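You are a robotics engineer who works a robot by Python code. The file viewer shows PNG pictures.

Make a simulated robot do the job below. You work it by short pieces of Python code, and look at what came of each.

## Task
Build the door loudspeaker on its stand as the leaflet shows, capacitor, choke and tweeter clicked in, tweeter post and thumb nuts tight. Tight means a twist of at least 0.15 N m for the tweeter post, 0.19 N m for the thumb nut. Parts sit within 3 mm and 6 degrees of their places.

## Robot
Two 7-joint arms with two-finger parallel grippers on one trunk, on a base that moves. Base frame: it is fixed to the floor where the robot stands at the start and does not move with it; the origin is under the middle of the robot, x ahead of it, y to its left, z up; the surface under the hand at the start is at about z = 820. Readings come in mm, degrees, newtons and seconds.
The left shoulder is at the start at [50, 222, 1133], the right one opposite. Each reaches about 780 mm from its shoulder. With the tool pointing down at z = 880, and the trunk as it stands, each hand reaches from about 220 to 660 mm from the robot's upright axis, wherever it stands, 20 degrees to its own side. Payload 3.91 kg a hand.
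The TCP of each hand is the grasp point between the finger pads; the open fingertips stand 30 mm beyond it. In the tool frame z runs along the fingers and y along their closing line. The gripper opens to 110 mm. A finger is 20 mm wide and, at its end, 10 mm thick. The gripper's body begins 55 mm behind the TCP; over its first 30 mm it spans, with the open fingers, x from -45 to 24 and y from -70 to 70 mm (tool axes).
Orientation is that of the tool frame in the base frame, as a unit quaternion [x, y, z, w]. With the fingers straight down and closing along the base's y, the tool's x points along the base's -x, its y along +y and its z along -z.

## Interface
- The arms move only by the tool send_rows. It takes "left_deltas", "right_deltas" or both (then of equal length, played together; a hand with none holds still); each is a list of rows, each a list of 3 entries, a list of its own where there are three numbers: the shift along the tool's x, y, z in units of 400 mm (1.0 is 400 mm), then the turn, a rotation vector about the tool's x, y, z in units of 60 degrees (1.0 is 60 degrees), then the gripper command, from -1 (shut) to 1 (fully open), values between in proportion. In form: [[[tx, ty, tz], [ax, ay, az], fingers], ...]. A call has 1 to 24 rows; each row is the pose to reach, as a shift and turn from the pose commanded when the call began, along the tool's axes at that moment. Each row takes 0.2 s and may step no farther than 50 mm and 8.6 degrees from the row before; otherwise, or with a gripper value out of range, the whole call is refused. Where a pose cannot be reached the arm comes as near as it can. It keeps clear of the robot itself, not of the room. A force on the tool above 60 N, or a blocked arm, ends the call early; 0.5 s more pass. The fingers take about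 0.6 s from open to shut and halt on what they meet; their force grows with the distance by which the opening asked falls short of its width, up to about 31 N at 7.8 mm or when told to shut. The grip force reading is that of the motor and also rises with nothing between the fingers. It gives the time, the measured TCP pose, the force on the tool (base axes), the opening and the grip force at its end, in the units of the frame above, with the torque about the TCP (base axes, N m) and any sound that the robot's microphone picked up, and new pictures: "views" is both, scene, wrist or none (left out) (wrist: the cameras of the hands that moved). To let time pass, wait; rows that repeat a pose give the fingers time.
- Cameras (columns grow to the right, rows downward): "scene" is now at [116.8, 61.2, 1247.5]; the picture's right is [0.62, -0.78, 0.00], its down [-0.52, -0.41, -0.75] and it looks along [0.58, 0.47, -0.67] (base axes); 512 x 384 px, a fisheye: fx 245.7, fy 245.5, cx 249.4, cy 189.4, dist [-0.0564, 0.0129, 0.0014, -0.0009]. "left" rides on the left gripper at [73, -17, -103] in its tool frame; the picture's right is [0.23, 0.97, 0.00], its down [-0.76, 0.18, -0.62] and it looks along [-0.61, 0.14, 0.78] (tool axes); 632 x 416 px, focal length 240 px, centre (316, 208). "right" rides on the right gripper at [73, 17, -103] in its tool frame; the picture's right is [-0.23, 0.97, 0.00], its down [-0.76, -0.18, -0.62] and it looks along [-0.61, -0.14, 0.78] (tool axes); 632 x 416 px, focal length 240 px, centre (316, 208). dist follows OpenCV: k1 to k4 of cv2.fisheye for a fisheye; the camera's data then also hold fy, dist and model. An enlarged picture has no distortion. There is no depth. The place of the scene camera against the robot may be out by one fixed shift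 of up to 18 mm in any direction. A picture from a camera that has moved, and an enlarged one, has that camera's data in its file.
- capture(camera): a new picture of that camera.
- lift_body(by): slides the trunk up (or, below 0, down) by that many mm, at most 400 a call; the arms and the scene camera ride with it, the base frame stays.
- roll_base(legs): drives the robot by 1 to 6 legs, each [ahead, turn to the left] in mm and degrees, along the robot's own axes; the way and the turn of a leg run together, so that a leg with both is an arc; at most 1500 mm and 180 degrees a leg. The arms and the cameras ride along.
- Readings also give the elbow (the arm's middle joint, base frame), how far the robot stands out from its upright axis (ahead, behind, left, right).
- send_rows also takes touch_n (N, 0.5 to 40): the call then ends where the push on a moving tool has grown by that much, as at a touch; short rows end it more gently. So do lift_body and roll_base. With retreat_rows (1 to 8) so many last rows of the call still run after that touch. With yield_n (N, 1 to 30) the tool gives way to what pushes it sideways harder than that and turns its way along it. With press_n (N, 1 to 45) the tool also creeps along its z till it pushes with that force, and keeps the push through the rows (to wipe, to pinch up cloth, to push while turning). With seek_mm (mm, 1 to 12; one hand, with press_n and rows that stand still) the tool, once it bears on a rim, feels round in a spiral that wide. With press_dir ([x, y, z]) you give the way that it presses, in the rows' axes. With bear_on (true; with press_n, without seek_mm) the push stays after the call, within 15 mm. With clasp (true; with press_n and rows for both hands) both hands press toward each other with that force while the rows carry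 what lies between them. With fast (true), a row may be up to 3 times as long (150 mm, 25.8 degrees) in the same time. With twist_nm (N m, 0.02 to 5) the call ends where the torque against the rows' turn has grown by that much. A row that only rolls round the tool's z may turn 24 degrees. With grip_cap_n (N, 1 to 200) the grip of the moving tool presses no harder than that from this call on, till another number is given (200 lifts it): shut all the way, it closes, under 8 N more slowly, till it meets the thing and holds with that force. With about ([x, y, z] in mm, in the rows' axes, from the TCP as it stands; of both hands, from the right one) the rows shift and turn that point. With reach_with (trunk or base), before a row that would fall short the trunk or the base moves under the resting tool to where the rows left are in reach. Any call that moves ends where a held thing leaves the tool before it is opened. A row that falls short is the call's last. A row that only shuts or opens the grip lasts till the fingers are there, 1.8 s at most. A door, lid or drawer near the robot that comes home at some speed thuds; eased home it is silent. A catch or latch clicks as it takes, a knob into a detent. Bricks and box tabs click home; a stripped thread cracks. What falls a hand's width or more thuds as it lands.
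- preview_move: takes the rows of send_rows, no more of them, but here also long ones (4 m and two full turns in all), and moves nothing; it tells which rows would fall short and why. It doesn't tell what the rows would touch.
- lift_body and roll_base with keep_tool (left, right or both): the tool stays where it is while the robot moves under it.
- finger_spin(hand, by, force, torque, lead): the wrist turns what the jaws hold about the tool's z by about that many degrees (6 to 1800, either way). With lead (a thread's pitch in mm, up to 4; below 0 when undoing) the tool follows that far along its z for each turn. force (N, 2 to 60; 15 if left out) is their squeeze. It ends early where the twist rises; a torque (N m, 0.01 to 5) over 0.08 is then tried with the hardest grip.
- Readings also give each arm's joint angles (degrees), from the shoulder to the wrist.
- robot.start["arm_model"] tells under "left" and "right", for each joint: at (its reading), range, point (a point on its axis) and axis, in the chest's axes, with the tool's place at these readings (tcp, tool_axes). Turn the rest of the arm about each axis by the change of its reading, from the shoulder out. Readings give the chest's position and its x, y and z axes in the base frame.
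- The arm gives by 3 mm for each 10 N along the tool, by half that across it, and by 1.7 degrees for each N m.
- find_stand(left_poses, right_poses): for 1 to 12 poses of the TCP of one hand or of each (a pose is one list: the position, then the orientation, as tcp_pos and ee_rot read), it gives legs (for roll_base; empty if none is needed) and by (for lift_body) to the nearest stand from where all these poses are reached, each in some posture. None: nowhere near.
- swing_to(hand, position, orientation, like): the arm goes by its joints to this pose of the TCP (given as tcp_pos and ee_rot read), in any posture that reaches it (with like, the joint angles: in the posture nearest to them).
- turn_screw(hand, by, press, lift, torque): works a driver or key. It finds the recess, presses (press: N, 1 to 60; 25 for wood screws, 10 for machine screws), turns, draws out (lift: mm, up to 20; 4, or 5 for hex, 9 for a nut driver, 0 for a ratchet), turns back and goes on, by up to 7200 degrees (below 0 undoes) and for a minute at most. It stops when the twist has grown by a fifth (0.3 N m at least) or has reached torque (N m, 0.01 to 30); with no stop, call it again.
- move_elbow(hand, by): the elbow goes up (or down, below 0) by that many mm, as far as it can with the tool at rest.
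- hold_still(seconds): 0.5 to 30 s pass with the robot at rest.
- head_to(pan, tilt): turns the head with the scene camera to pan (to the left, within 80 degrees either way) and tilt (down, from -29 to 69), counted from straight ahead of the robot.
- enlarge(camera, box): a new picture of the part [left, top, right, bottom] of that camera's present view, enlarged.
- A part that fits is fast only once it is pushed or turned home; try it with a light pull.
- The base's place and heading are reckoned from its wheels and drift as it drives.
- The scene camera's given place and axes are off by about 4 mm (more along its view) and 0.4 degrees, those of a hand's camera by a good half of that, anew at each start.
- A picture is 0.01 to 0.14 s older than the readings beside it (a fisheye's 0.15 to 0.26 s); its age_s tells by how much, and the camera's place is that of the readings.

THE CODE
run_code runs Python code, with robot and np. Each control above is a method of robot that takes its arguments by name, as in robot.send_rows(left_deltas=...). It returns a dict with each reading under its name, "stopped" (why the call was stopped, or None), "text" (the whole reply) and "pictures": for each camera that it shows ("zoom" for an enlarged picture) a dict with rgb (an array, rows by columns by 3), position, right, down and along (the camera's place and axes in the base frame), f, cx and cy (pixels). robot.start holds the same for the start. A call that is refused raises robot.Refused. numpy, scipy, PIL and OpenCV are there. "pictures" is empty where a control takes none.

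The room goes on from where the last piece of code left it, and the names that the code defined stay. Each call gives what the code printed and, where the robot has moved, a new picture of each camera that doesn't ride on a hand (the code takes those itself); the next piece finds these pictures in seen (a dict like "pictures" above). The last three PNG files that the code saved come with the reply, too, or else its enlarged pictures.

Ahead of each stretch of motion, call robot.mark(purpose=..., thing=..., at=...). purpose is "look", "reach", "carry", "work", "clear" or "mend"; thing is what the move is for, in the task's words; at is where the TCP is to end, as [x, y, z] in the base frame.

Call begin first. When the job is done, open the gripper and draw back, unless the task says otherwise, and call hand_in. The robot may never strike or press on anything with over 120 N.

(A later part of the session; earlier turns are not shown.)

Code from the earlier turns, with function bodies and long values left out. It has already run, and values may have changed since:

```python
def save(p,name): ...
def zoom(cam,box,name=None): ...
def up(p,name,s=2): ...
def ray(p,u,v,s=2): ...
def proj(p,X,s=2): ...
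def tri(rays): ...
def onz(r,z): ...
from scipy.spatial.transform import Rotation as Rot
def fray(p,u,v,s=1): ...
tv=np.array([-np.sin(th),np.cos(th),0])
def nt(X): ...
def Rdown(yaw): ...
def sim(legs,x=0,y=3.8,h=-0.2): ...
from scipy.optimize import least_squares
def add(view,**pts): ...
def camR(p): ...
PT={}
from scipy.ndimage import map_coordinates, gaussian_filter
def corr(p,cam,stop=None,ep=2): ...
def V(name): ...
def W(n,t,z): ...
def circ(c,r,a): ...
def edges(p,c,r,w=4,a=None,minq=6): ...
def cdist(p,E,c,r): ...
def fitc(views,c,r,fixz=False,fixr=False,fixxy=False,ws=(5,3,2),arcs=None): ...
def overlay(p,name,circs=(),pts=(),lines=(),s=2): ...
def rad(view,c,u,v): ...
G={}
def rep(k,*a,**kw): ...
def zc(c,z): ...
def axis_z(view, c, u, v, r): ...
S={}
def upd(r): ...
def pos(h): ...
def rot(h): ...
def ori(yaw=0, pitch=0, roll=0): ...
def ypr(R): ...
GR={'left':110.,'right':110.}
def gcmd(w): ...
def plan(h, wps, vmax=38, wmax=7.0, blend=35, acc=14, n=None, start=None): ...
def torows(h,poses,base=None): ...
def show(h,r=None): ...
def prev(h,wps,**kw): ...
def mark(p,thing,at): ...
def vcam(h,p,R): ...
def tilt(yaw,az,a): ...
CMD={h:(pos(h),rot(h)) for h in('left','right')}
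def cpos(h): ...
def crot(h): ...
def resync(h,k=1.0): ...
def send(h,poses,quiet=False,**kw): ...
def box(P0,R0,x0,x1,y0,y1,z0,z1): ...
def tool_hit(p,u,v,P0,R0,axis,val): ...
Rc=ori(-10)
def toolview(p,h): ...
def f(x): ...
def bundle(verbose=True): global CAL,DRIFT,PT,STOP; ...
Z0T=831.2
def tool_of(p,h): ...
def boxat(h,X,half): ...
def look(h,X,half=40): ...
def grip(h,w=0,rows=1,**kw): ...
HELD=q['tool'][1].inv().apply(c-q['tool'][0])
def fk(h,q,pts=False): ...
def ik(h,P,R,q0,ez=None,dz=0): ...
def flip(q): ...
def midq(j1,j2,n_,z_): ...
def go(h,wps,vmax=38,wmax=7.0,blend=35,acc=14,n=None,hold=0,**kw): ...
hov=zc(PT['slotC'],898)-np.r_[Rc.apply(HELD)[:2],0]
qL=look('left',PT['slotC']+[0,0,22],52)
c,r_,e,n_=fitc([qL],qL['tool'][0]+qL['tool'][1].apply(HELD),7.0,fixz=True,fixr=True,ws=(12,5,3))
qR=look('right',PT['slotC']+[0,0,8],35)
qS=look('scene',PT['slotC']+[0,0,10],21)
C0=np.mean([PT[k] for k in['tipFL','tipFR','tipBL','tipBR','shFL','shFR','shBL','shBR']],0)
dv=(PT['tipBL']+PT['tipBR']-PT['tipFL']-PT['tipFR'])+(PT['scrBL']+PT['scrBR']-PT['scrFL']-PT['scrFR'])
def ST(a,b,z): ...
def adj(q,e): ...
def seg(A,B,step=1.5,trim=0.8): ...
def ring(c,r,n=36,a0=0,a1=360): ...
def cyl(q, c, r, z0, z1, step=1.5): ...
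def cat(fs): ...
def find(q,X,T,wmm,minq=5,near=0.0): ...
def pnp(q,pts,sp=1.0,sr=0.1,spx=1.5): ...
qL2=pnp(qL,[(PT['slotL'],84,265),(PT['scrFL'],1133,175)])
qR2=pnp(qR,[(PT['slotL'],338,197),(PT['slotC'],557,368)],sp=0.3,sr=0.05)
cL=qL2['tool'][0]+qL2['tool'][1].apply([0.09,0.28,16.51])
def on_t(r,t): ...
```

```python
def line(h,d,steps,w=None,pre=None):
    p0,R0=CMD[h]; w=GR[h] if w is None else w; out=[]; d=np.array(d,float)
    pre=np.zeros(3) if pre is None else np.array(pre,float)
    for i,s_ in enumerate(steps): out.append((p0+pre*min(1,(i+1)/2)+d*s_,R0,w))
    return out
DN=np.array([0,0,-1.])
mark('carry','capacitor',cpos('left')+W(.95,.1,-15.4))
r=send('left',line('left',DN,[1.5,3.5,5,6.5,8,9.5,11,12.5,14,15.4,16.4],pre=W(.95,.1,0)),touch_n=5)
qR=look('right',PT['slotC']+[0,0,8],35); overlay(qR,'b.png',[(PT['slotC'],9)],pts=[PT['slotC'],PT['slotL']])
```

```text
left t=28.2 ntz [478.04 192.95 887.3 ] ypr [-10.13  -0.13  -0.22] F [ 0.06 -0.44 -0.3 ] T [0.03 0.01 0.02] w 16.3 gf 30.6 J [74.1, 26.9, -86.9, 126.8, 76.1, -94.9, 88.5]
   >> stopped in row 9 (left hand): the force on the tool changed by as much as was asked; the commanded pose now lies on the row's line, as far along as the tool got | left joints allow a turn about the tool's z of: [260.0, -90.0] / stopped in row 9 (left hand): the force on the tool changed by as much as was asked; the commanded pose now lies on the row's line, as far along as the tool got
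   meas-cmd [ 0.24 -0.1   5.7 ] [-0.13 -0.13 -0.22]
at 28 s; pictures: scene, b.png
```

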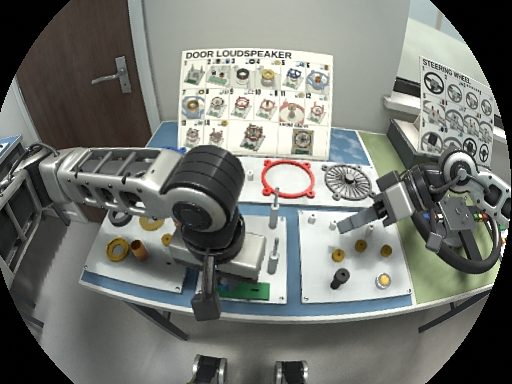

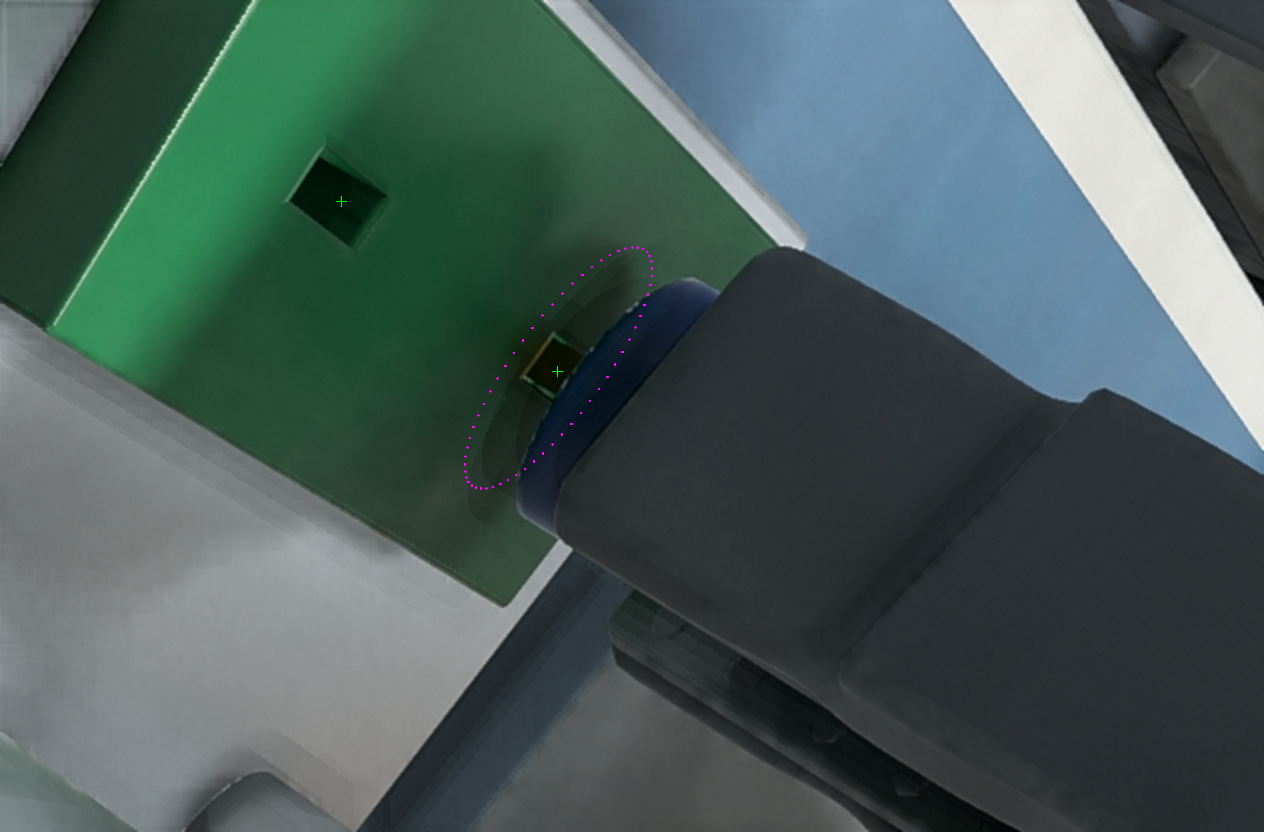

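```python
mark('work','capacitor',cpos('left')+[0,0,-5])
r=send('left',[(cpos('left'),crot('left'),0)]*6,press_n=22)
qR=look('right',PT['slotC']+[0,0,8],35); overlay(qR,'b.png',[(PT['slotC'],9)],pts=[PT['slotC'],PT['slotL']])
```

```text
left t=29.5 ntz [478.35 192.62 882.  ] ypr [-10.12   0.21  -0.25] F [-0.52  3.04 23.1 ] T [ 0.17  0.1  -0.01] w 16.3 gf 30.9 J [73.4, 26.9, -87.5, 126.5, 74.9, -94.5, 88.1]
   >> None | left joints allow a turn about the tool's z of: [260.0, -90.0] / heard: snap
   meas-cmd [ 0.31 -0.32 -5.3 ] [ 0.    0.34 -0.03]
at 30 s; pictures: scene, b.png
```

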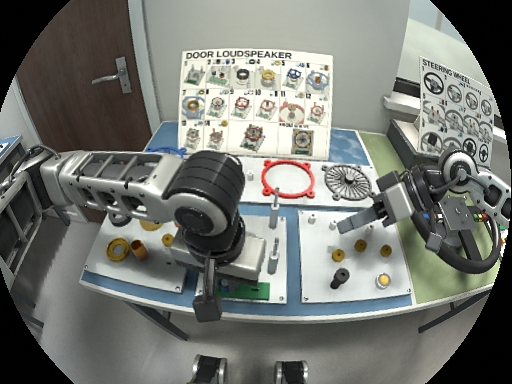

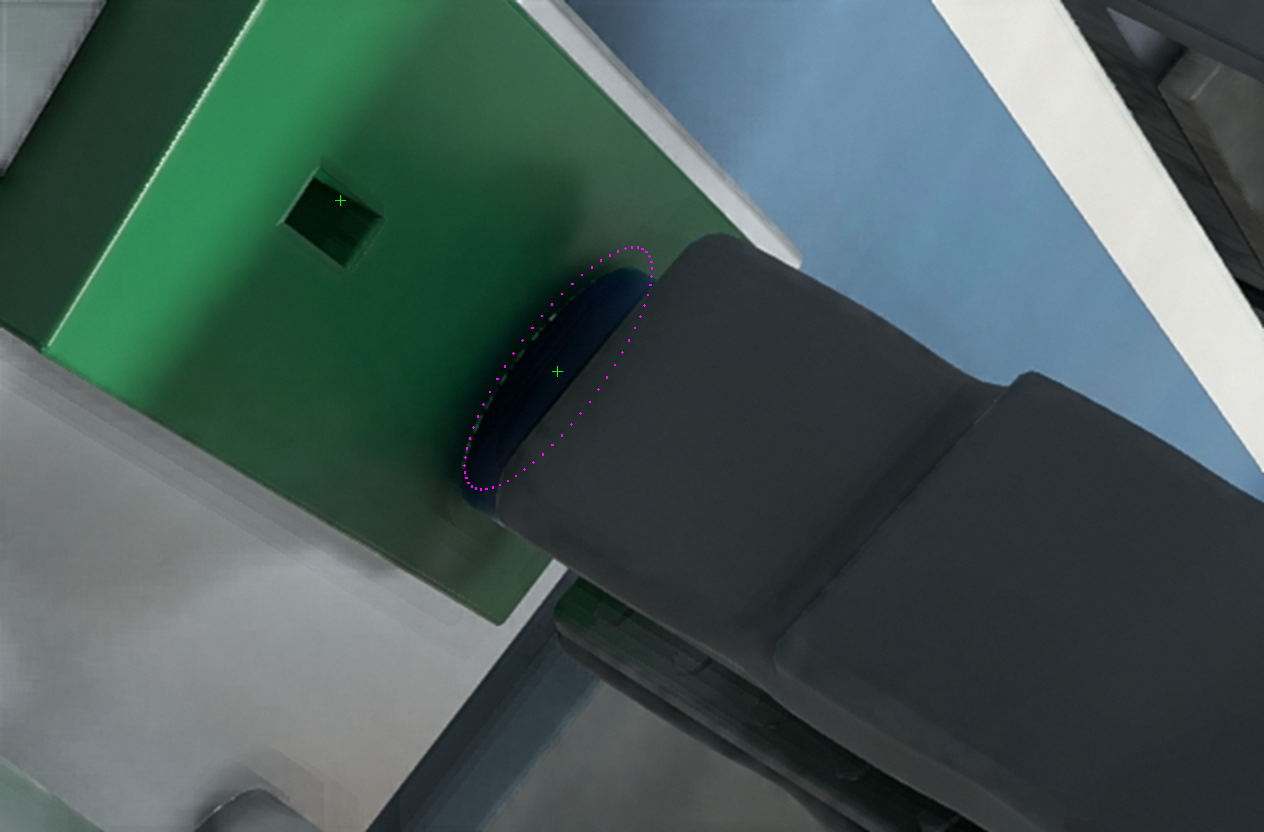

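```python
mark('work','capacitor',cpos('left')+[0,0,1.5])
r=send('left',line('left',-DN,[1.0,1.8,1.8,1.8]))
qR=look('right',PT['slotC']+[0,0,8],35); overlay(qR,'b.png',[(PT['slotC'],9)],pts=[PT['slotC'],PT['slotL']])
```

```text
left t=30.4 ntz [478.35 192.62 882.  ] ypr [-10.12   0.11  -0.12] F [-0.72  2.79 18.2 ] T [ 0.09  0.1  -0.04] w 16.3 gf 30.9 J [73.4, 26.9, -87.5, 126.5, 75.0, -94.5, 88.2]
   >> None | left joints allow a turn about the tool's z of: [260.0, -90.0]
   meas-cmd [ 0.   0.  -1.8] [-0.   -0.11  0.12]
at 30 s; pictures: scene, b.png
```

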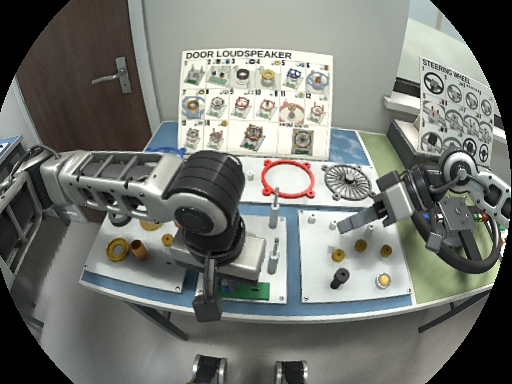

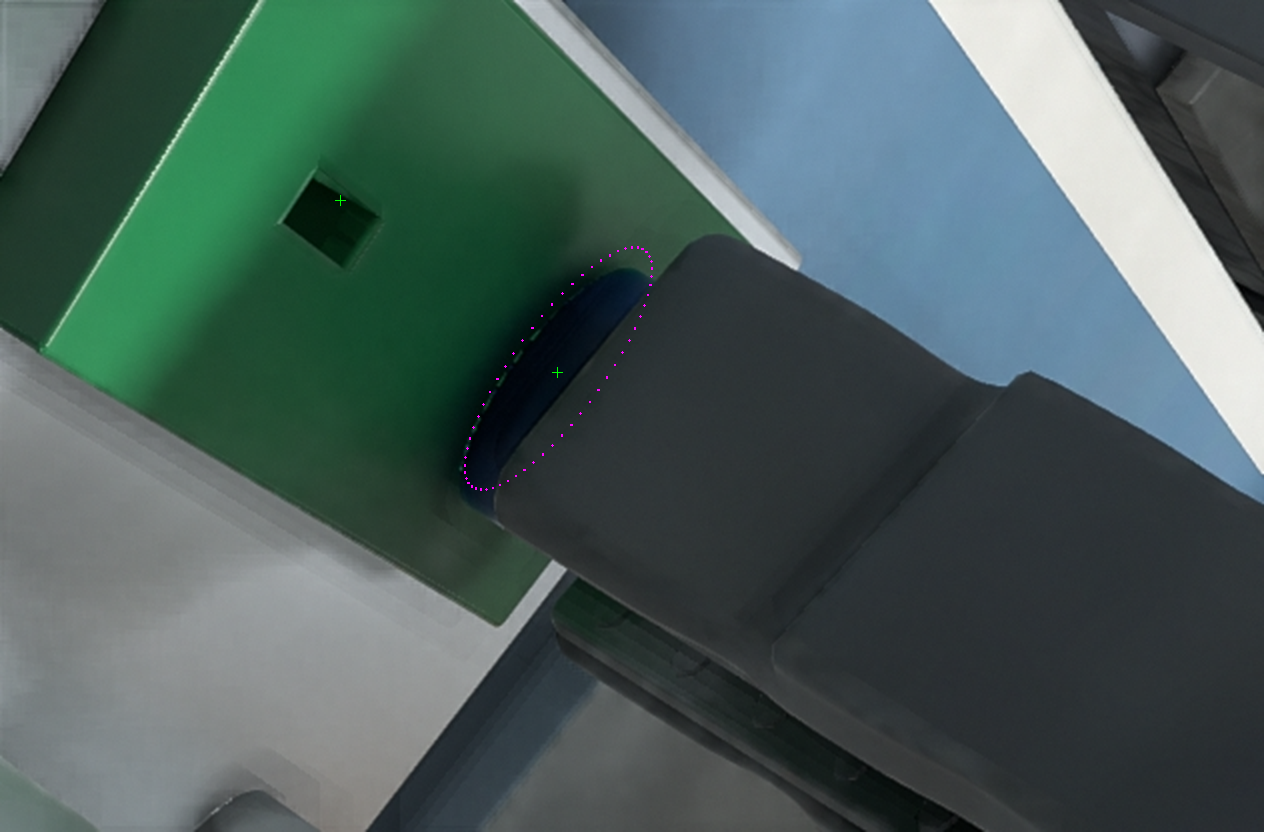

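```python
def sync_load(h):
    F=np.array(S[h+'_wrist_force']); F=np.where(abs(F)>1.5,F,0)
    CMD[h]=(pos(h)-F*np.array([.15,.15,.35]),crot(h))
sync_load('left')
r=send('left',line('left',-DN,[3,6,7.8,7.8,7.8,7.8]))
qR=look('right',PT['slotC']+[0,0,8],35); overlay(qR,'b.png',[(PT['slotC'],9)],pts=[PT['slotC'],PT['slotL']])
print(S['chest position'],S['robot x, y, heading'],S['right_tcp_pos'],S['right_joint angles'])
```

```text
left t=31.7 ntz [478.48 192.69 882.2 ] ypr [-10.12  -0.01  -0.11] F [ 0.89  0.11 -3.9 ] T [0. 0. 0.] w 16.3 gf 31.2 J [73.4, 26.9, -87.4, 126.6, 75.1, -94.6, 88.3]
   >> None | left joints allow a turn about the tool's z of: [260.0, -90.0]
   meas-cmd [ 0.02  0.48 -1.23] [-0.   -0.22  0.13]
[131.9, 194.7, 1130.7] [131.4, 192.8, 19.9] [543.9, 169.2, 929.8] [64.0, 69.8, -72.2, 122.7, -79.7, 54.4, -170.0]
at 32 s; pictures: scene, b.png
```

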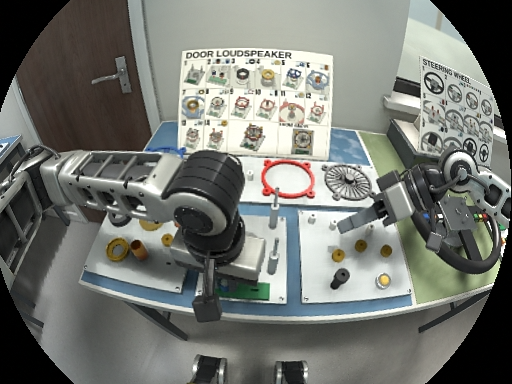

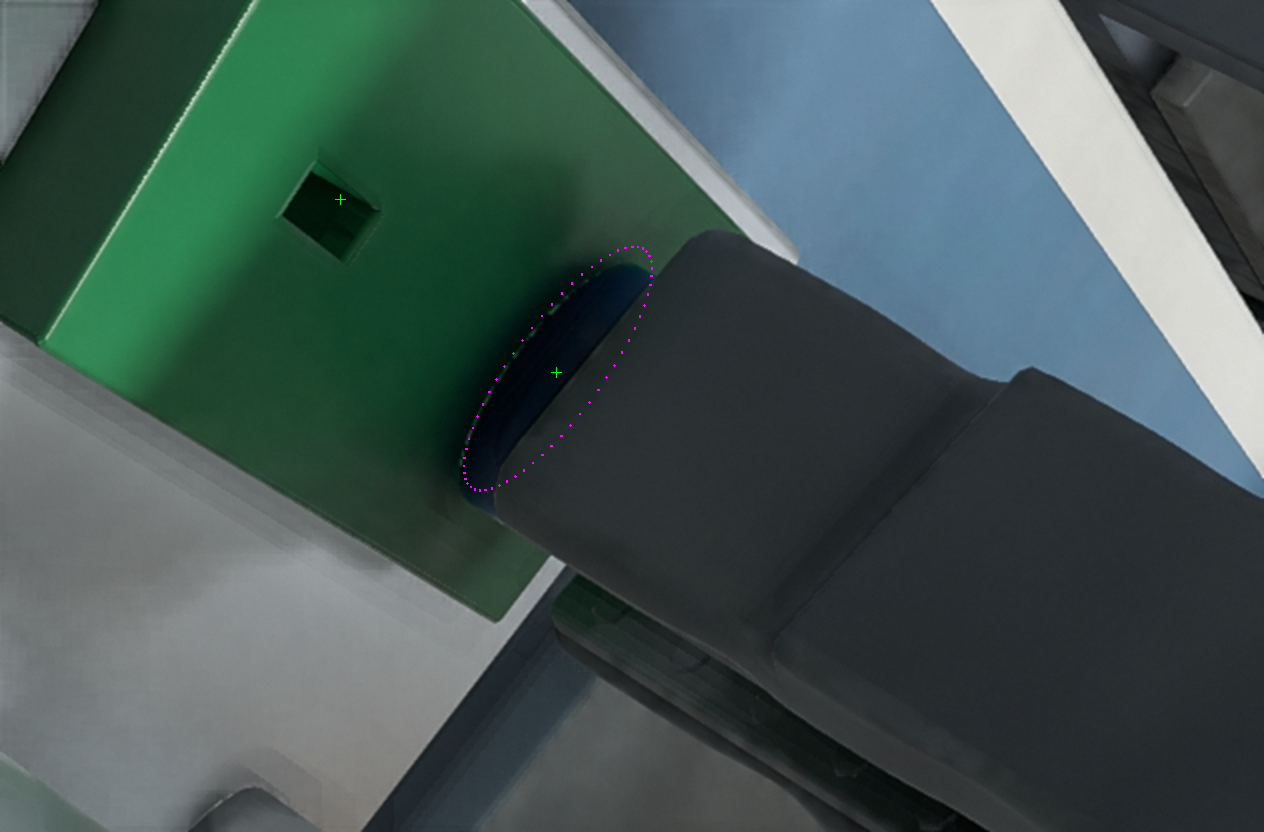

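```python
def release(h,w,wps,pre=None,**kw):
    # open in place (taking the load off), then flow on along wps, in one call
    p0,R0=CMD[h]
    p1=p0 if pre is None else p0+pre
    GR[h]=w
    pk={k:kw.pop(k) for k in('vmax','wmax','blend','acc') if k in kw}
    ps_=[(p1,R0,w)]+plan(h,wps,start=(p1,R0),**pk)
    t=robot.preview_move(**{h+'_deltas':torows(h,ps_,CMD[h])})['text']
    if 'every row is in reach' not in t: raise RuntimeError(t)
    return send(h,ps_,**kw)
Rk=ori(10); K=G['choke'][0]
mark('clear','capacitor',W(478,193,918))
r=send('left',[(cpos('left')-[0,0,1.3],crot('left'),30)])
mark('reach','choke',zc(K,865))
r=go('left',[(W(478,193,922),Rc,32),(W(484,292,928),ori(-2),38),(zc(K,922)+W(-20,0,0),Rk,40),(zc(K,898),Rk,40)],blend=32)
qL=look('left',K,35); c,r_,e,n_=fitc([qL],K,12.1,fixz=True,ws=(14,6,3)); print(nt(c),r_,e,n_,'tool',nt(qL['tool'][0]),ypr(qL['tool'][1]))
overlay(qL,'a.png',[(c,r_)])
up(look('scene',PT['slotC'],30),'b.png')
```

```text
left t=32.3 ntz [478.48 192.69 882.4 ] ypr [-10.12  -0.01  -0.11] F [-0.42 -0.28 -0.9 ] T [ 0.    0.   -0.01] w 30.5 gf 0.1 J [73.4, 26.9, -87.3, 126.6, 75.2, -94.6, 88.2]
   >> None | left joints allow a turn about the tool's z of: [260.0, -90.0]
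   meas-cmd [0.02 0.48 0.27] [-0.   -0.22  0.13]
left t=34.8 ntz [608.91 310.71 897.9 ] ypr [9.88 0.06 0.22] F [ 0.43 -0.58 -0.7 ] T [-0.01  0.01 -0.03] w 39.7 gf 0.0 J [75.8, 43.7, -80.7, 107.7, 80.0, -92.8, 72.4]
   >> None | left joints allow a turn about the tool's z of: [240.0, -100.0]
   meas-cmd [-0.98  2.65 -0.1 ] [-0.12  0.06  0.22]
[610.5  308.48 849.32] 12.043877575134728 0.09917642124067605 70 tool [609.81 309.74 897.77] [9.86 0.06 0.33]
at 35 s; pictures: scene, a.png, b.png
```

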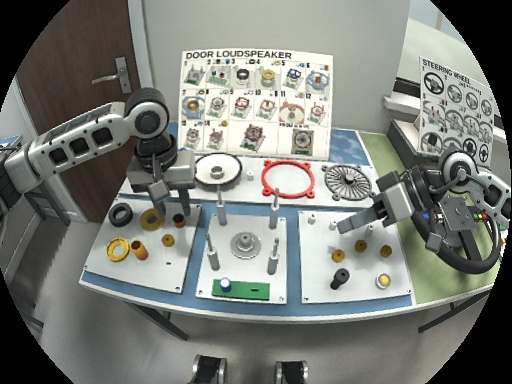

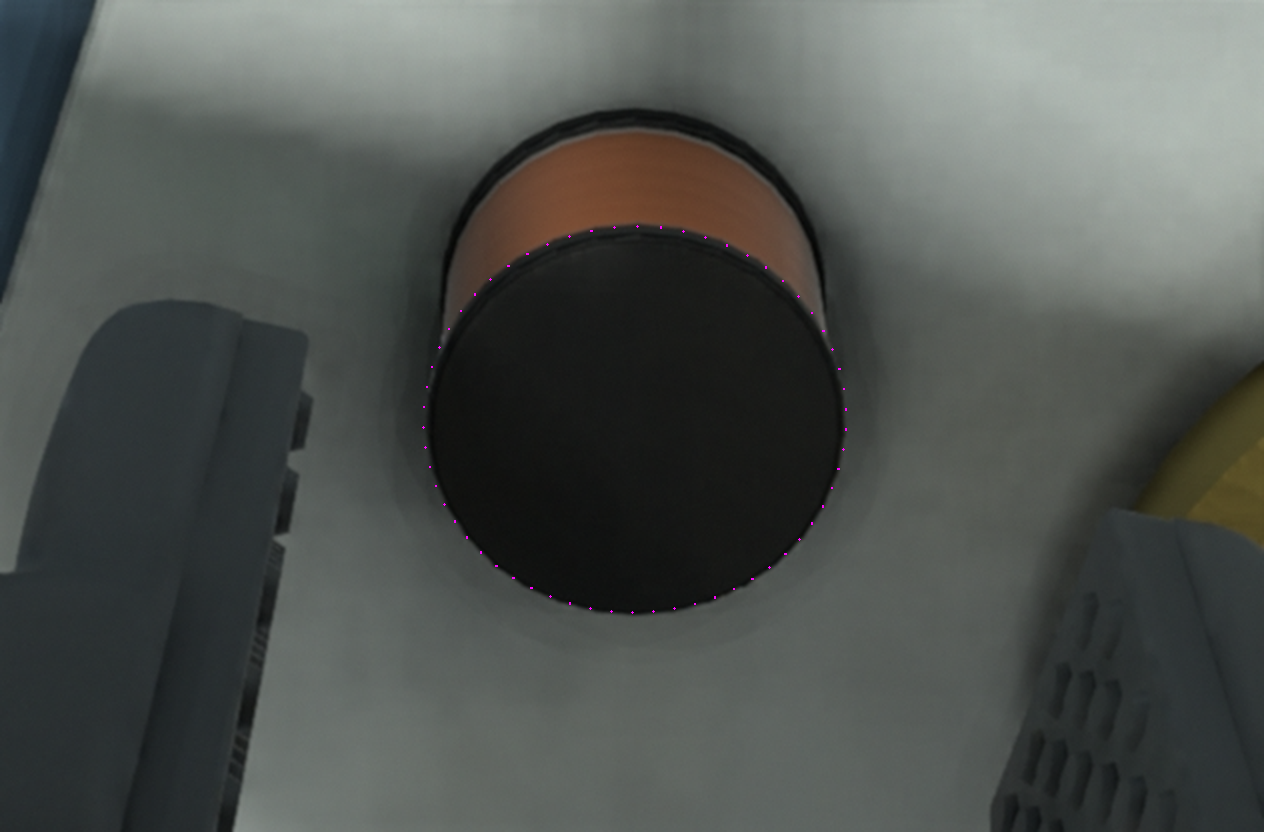

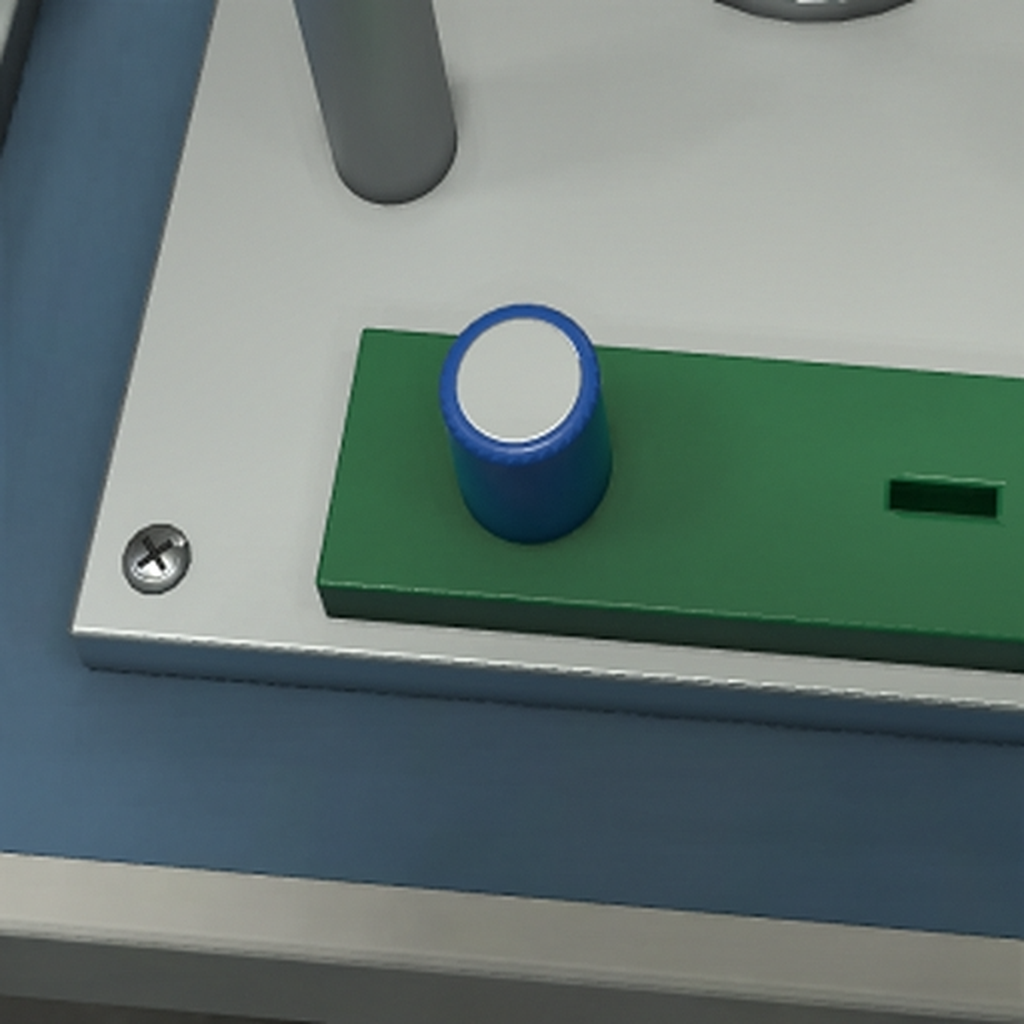

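```python
def descend_to(h,q,c,gz,w,R=None,shift=0,**kw):
    d=c+shift-q['tool'][0]
    CMD[h]=(q['tool'][0].copy(),crot(h))     # the camera's reading is the reference for this stretch
    tgt=np.array([c[0],c[1],gz])+shift
    return go(h,[(tgt,R,w)],vmax=20,acc=10,**kw)
r=descend_to('left',qL,c,Z0T+4.5+30,35)
r=grip('left',0)
qL=look('left',K,45); c,r_,e,n_=fitc([qL],K,12.05,fixz=True,fixr=True,ws=(14,6,3)); HELD=qL['tool'][1].inv().apply(c-qL['tool'][0]); print(nt(c),e,n_,'in tool',HELD,nt(qL['tool'][0]))
overlay(qL,'c.png',[(c,r_)])
p0=cpos('left'); hov=zc(PT['slotL'],891)-np.r_[Rk.apply(HELD)[:2],0]
mark('carry','choke',hov)
r=go('left',[(p0+[0,0,45],),(W(490,300,932),),(W(477,250,932),),(hov+W(0,2,40),),(hov,)],blend=28)
qL=look('left',PT['slotL']+[0,0,18],55); cL=qL['tool'][0]+qL['tool'][1].apply(HELD)
overlay(qL,'a.png',[(cL,12.05),(cL-[0,0,18],12.05),(PT['slotC']+[0,0,25],7)],pts=[PT['slotL'],PT['scrFR']]); print(nt(cL),ypr(qL['tool'][1]))
qR=look('right',PT['slotL']+[0,0,8],38); overlay(qR,'b.png',[(cL-[0,0,18],12.05)],pts=[PT['slotL']],lines=[[cL-[0,0,18],cL-[0,0,33]]])
```

```text
left t=36.1 ntz [610.4  308.91 865.8 ] ypr [10.36 -0.05  0.25] F [-0.54 -0.34  0.7 ] T [ 0.04 -0.04 -0.02] w 34.8 gf 0.2 J [72.3, 42.9, -82.4, 106.1, 76.3, -89.5, 72.3]
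   >> None | left joints allow a turn about the tool's z of: [240.0, -100.0]
   meas-cmd [-0.09  0.44  0.1 ] [ 0.36 -0.05  0.25]
left t=36.6 ntz [610.44 309.01 865.7 ] ypr [10.36 -0.05  0.25] F [-0.09  0.35  0.4 ] T [-0.01  0.    0.03] w 22.4 gf 31.1 J [72.3, 42.9, -82.4, 106.1, 76.2, -89.5, 72.3]
   >> None | left joints allow a turn about the tool's z of: [240.0, -100.0]
   meas-cmd [-0.06  0.53  0.  ] [ 0.36 -0.05  0.25]
[610.06 307.36 849.32] 0.09447719169344637 47 in tool [-0.15 -0.05 16.66] [609.92 307.3  865.98]
left t=39.4 ntz [476.28 143.76 890.7 ] ypr [10.36 -0.05  0.25] F [0.55 0.66 0.2 ] T [-0.    0.02  0.04] w 22.4 gf 30.5 J [75.2, 16.1, -87.1, 120.0, 77.1, -96.2, 112.7]
   >> None | left joints allow a turn about the tool's z of: [280.0, -60.0]
   meas-cmd [-0.31 -1.54 -0.3 ] [ 0.36 -0.05  0.25]
[475.98 143.6  874.1 ] [10.33  0.04  0.39]
at 39 s; pictures: scene, c.png, a.png, b.png
```

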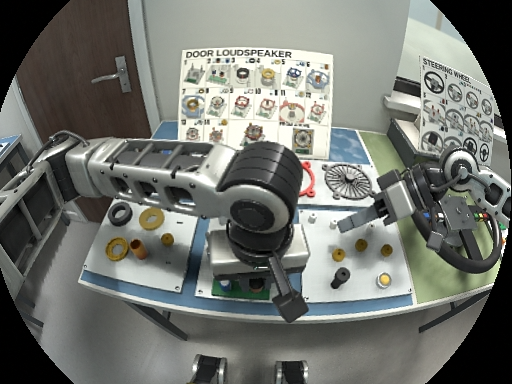

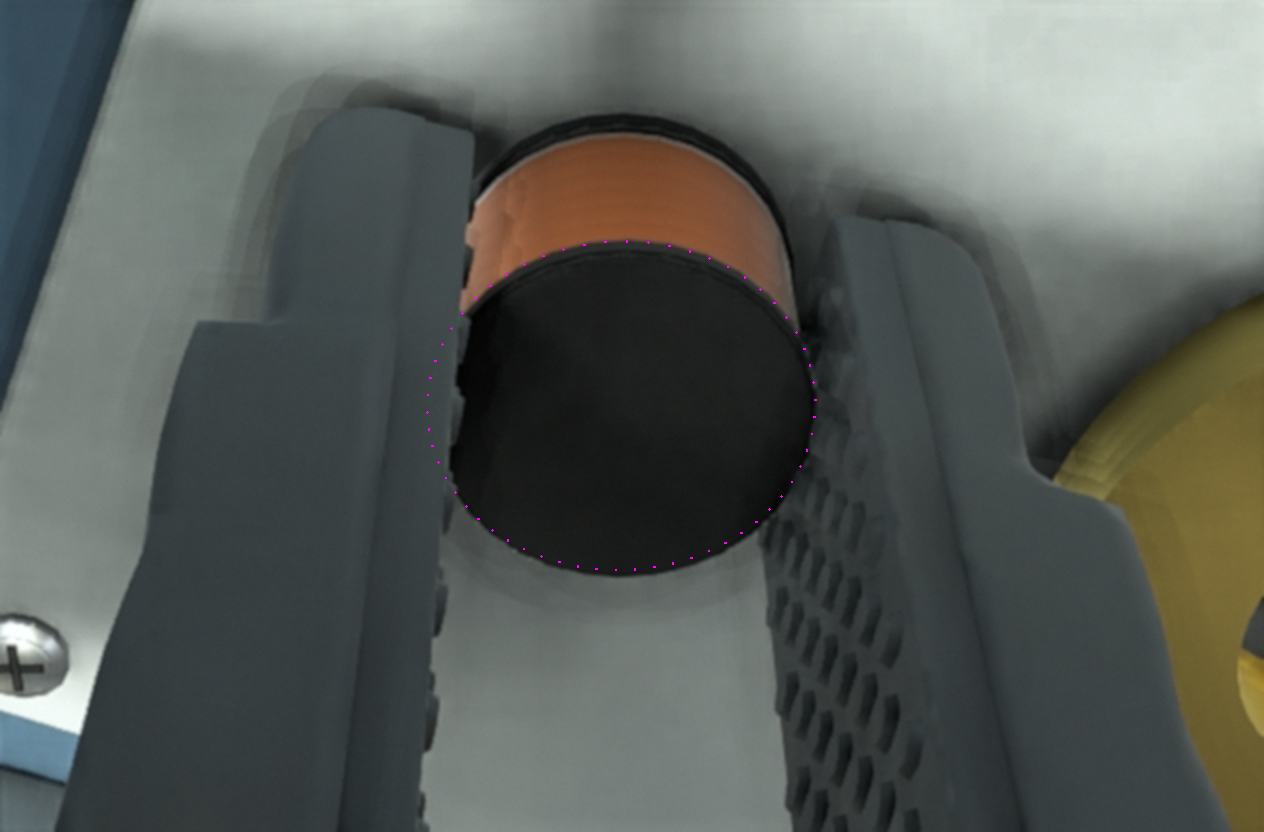

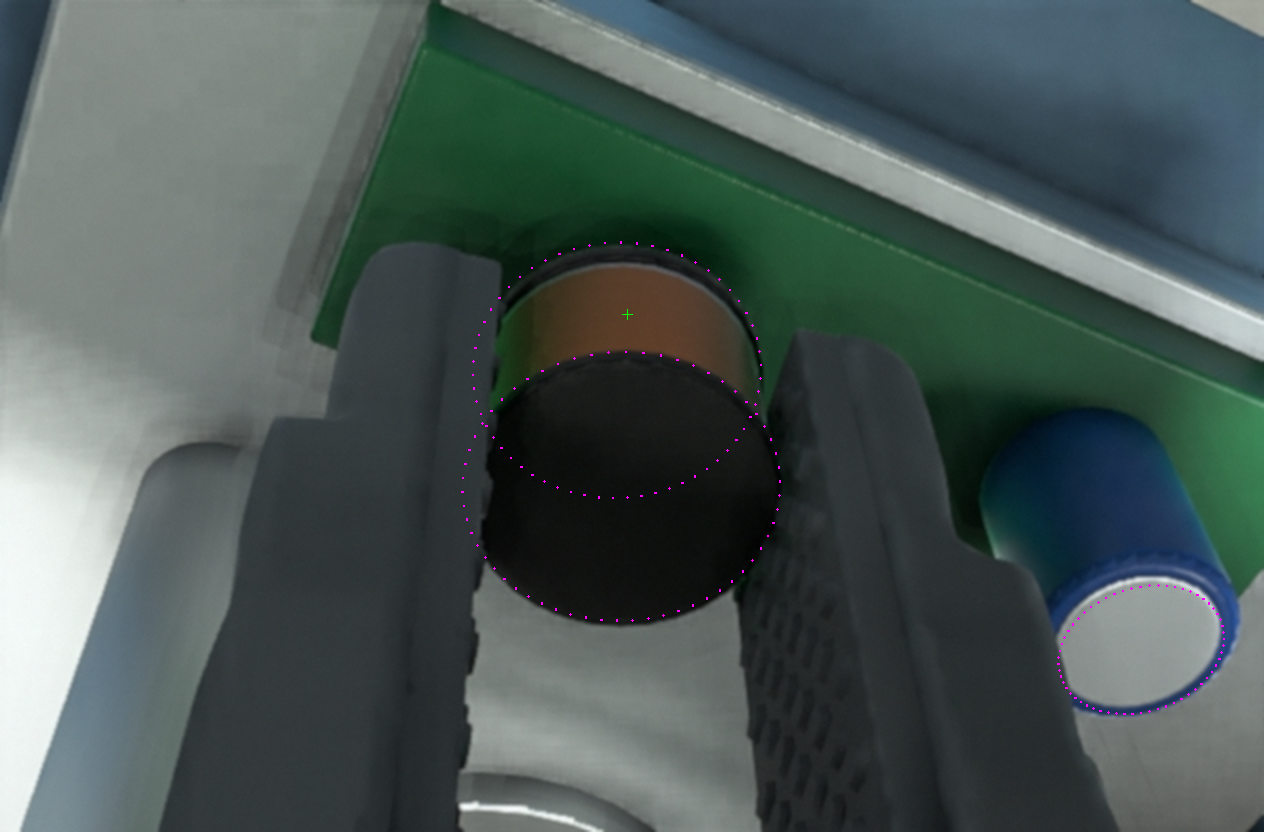

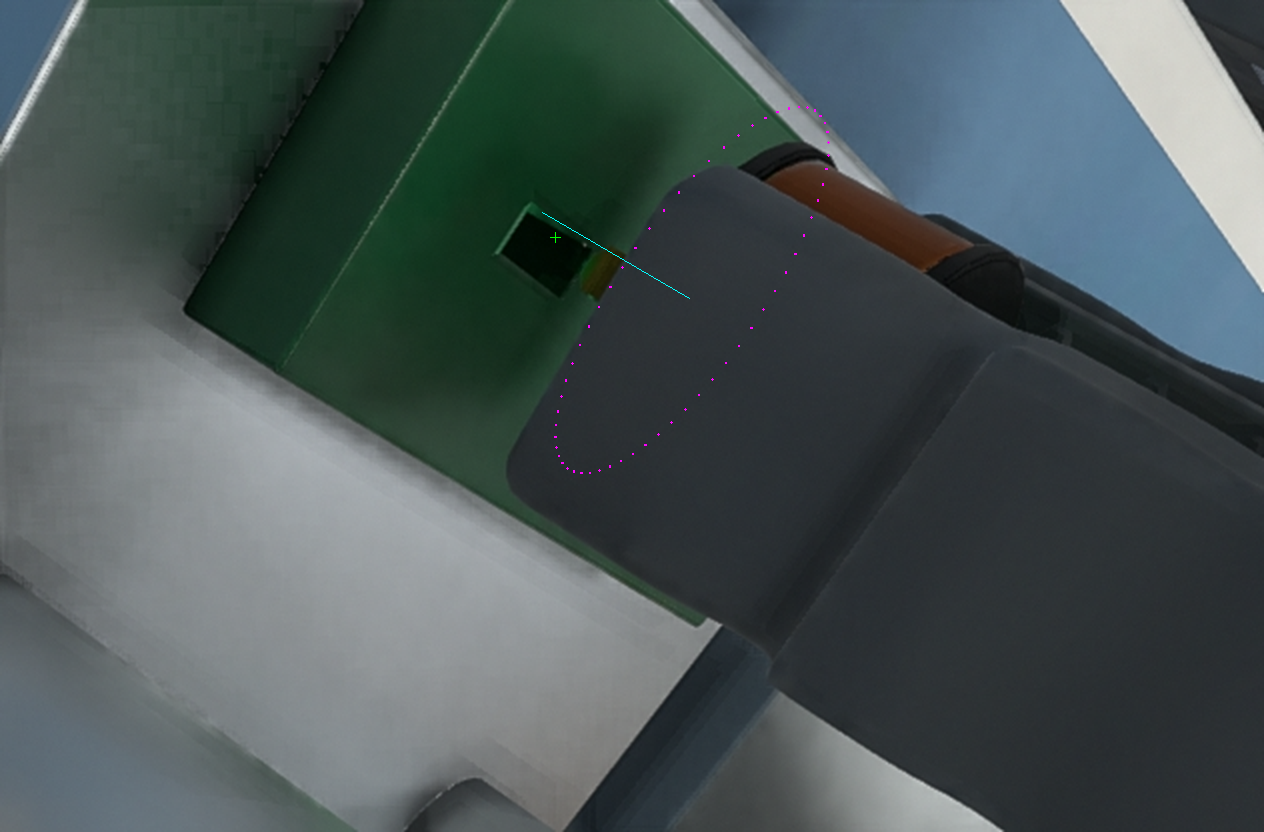

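```python
for k,(u,v) in dict(pBL=(285,734),pBR=(700,766),pFR=(697,901),pFL=(261,865)).items(): print(k,nt(onz(ray(V('s2_stand'),u,v),842.3)))
for k,(u,v) in dict(pBL=(774,340),pBR=(163,301),pFR=(28,74),pFL=(717,126)).items(): print(k,nt(onz(ray(V('l4_pcb'),u,v),842.3)))
PC={'BL':W(491.5,215.9,842.3),'BR':W(491.5,120.4,842.3),'FR':W(462,120.4,842.3),'FL':W(462,215.9,842.3)}
qL2=pnp(qL,[(PC['FR'],430,49),(PC['BR'],312,337),(PT['slotC']+[0,0,25],1139,644)])
qR2=pnp(qR,[(PT['slotL'],543,250),(PC['BR'],280,372),(PC['BL'],699,624)])
cL=qL2['tool'][0]+qL2['tool'][1].apply(HELD); print('choke top by left cam',nt(cL),'slot',nt(PT['slotL']))
print('tab',nt(on_t(ray(qR2,611,276),141)),nt(on_t(ray(qR2,586,266),141)),'flange edge',nt(on_t(ray(qR2,826,150),145)),nt(on_t(ray(qR2,1022,262),145)))
qh=look('left',zc(K,831),25); up(qh,'a.png')
```

```text
pBL [491.17 215.88 842.3 ]
pBR [491.12 120.36 842.3 ]
pFR [461.92 120.62 842.3 ]
pFL [462.09 215.84 842.3 ]
pBL [491.28 216.39 842.3 ]
pBR [491.31 120.78 842.3 ]
pFR [461.77 121.35 842.3 ]
pFL [462.16 216.48 842.3 ]
pnp [ 0.27 -0.    0.87] [-0.01 -0.07  0.13] res [[-2.0, -2.7], [2.3, 4.2], [-0.1, -1.0]]
pnp [-0.73 -1.24  0.38] [0.06 0.06 0.02] res [[1.9, 0.2], [-2.3, -0.7], [0.4, 0.7]]
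choke top by left cam [476.31 143.69 875.03] slot [476.74 145.28 842.34]
tab [476.29 141.   850.86] [476.52 141.   848.54] flange edge [464.26 145.   857.71] [464.5  145.   875.74]
at 39 s; pictures: a.png
```

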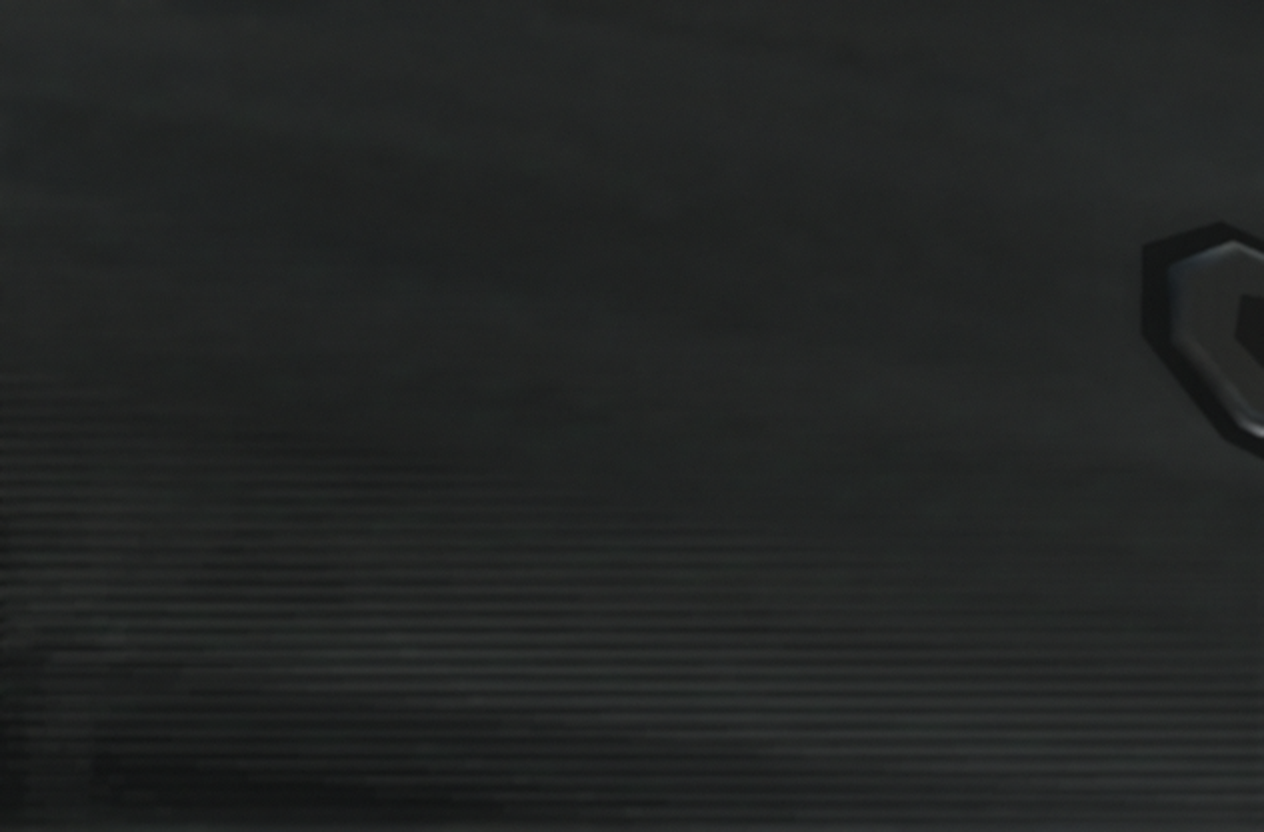

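```python
z0=pos('left')[2]
mark('carry','choke',cpos('left')+W(.4,1.6,-15))
r=send('left',line('left',DN,[1.5,3.5,5,6.5,8,9.5,11,12.5,14,15.4],pre=W(.4,1.6,0)),touch_n=5)
print('sank',z0-pos('left')[2])
def click_home(h,thing,depth,f=22):
    mark('work',thing,cpos(h)+[0,0,-depth])
    r=send(h,[(cpos(h),crot(h),0)]*5,press_n=f); sync_load(h)
    return r
def pull(h,thing,f=4.):
    Fz=S[h+'_wrist_force'][2]; d=(Fz+f)*0.35
    mark('work',thing,pos(h))
    return send(h,line(h,-DN,[d*.4,d*.8,d,d,d]))
if z0-pos('left')[2]>8.5:
    r=click_home('left','choke',5); print('sank',z0-pos('left')[2])
    if 'snap' in r['text']: r=pull('left','choke')
qR=look('right',PT['slotL']+[0,0,8],38); up(qR,'b.png')
```

```text
left t=41.6 ntz [476.38 145.85 879.  ] ypr [10.25 -0.08  0.14] F [ 0.07 -1.61  2.6 ] T [-0.09 -0.03  0.01] w 22.4 gf 31.2 J [73.8, 16.8, -88.5, 119.8, 74.9, -94.9, 112.1]
   >> None | left joints allow a turn about the tool's z of: [280.0, -70.0]
   meas-cmd [-0.61 -1.05  3.4 ] [ 0.25 -0.08  0.14]
sank 11.700000000000045
left t=42.8 ntz [476.02 145.44 875.9 ] ypr [10.36  0.22 -0.06] F [-0.68  1.09 19.4 ] T [ 0.02  0.03 -0.01] w 22.4 gf 31.4 J [73.6, 16.7, -88.6, 119.7, 74.6, -94.9, 112.0]
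   >> None | left joints allow a turn about the tool's z of: [280.0, -70.0] / heard: snap
   meas-cmd [-0.97 -1.46  0.3 ] [ 0.36  0.22 -0.06]
sank 14.800000000000068
left t=43.9 ntz [476.15 145.5  876.  ] ypr [10.36  0.11 -0.03] F [-0.4  -3.25  0.1 ] T [-0.1  -0.07  0.01] w 22.4 gf 31.1 J [73.7, 16.7, -88.6, 119.8, 74.6, -94.9, 112.1]
   >> None | left joints allow a turn about the tool's z of: [280.0, -70.0]
   meas-cmd [ 0.13  0.06 -1.3 ] [-0.   -0.11  0.03]
at 44 s; pictures: scene, b.png
```

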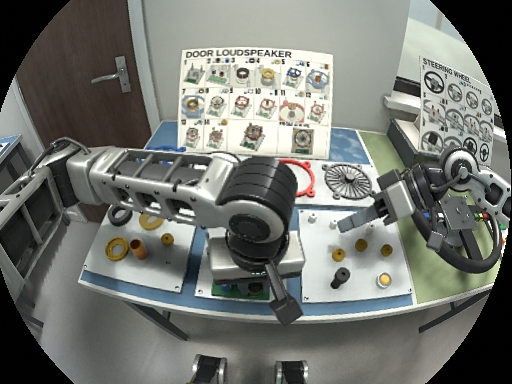

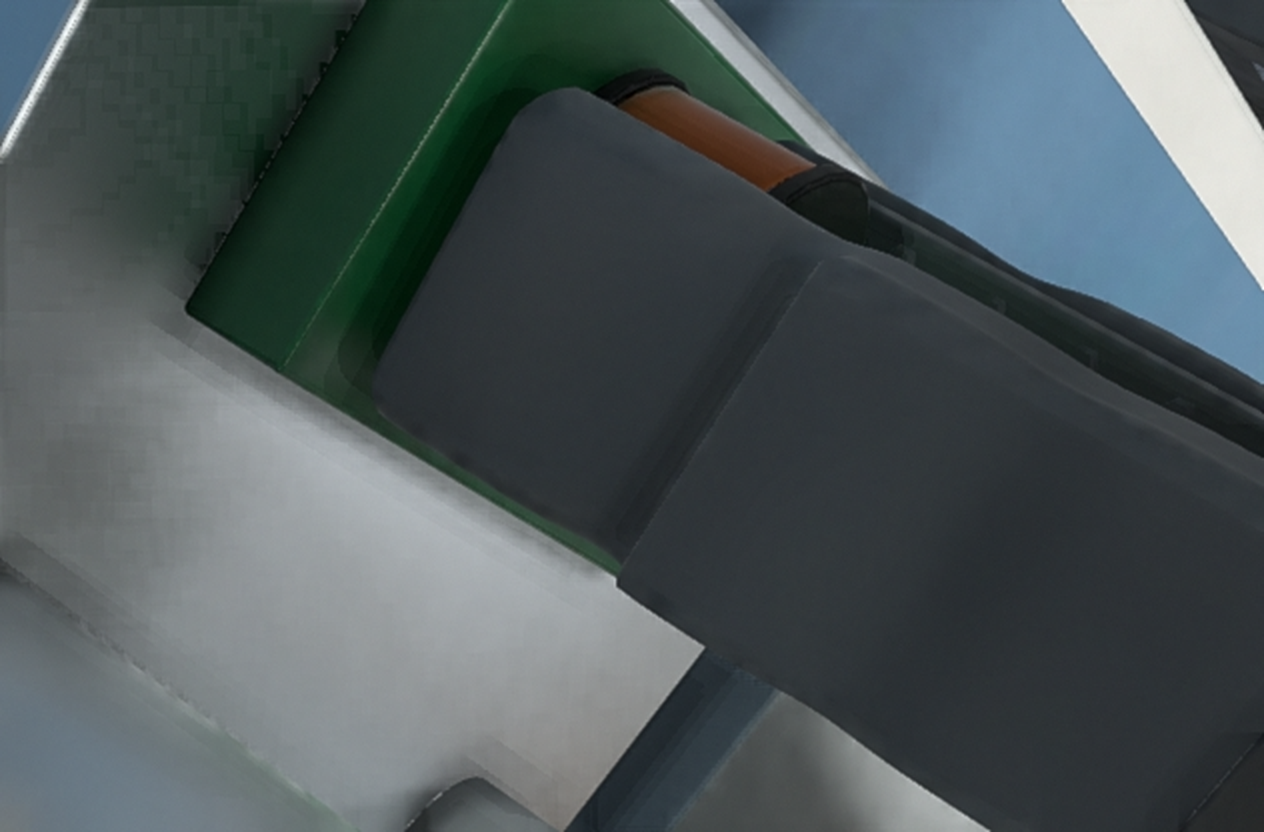

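```python
z0=pos('left')[2]
r=send('left',line('left',-DN,[1.5,1.5,1.5]))
if S['left_wrist_force'][2]<-2:
    mark('clear','choke',W(477,146,922))
    r=send('left',[(cpos('left')+W(0,-.5,-2),crot('left'),34)]); resync('left')
    M=G['magO'][0]; R0_=ori(0)
    mark('reach','magnet ring',zc(M,866))
    r=go('left',[(W(477,146,925),Rk,36),(W(478,295,930),ori(4),50),(zc(M,925)+W(-15,-15,0),R0_,74),(zc(M,897),R0_,74)],blend=32)
    qL=look('left',M,62); c,r_,e,n_=fitc([qL],G['magI'][0],17.9,fixz=True,ws=(14,6,3)); print(nt(c),r_,e,n_,'tool',nt(qL['tool'][0]),ypr(qL['tool'][1]))
    overlay(qL,'a.png',[(c,r_),(c,30)])
    up(look('scene',(PT['slotC']+PT['slotL'])/2,34),'b.png')
```

```text
left t=44.6 ntz [476.15 145.5  876.  ] ypr [10.36  0.14  0.08] F [-0.47 -4.07 -2.4 ] T [-0.12 -0.07  0.01] w 22.4 gf 31.0 J [73.7, 16.7, -88.6, 119.8, 74.7, -94.9, 112.1]
   >> None | left joints allow a turn about the tool's z of: [280.0, -70.0]
   meas-cmd [ 0.13  0.06 -2.8 ] [-0.   -0.08  0.14]
left t=45.3 ntz [477.28 144.79 875.2 ] ypr [10.36  0.14  0.08] F [-0.01 -0.95 -0.3 ] T [ 0.   -0.02  0.  ] w 34.4 gf 0.1 J [73.5, 16.7, -88.7, 119.7, 74.5, -94.9, 112.0]
   >> None | left joints allow a turn about the tool's z of: [280.0, -70.0]
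   meas-cmd [ 1.26 -0.15 -1.6 ] [-0.   -0.08  0.14]
left t=48.4 ntz [610.51 455.94 897.8 ] ypr [-0.07 -0.51  0.43] F [-0.77 -0.68 -0.5 ] T [-0.03  0.01 -0.03] w 73.3 gf 0.1 J [72.5, 64.3, -76.8, 105.1, 82.0, -90.0, 39.4]
   >> None | left joints allow a turn about the tool's z of: [210.0, -130.0]
   meas-cmd [ 0.36 -0.12  0.8 ] [-0.07 -0.51  0.43]
[610.51 455.77 847.11] 18.015358891514783 0.010218107000126153 24 tool [610.66 455.78 898.39] [ 0.02 -0.33  0.36]
at 48 s; pictures: scene, a.png, b.png
```

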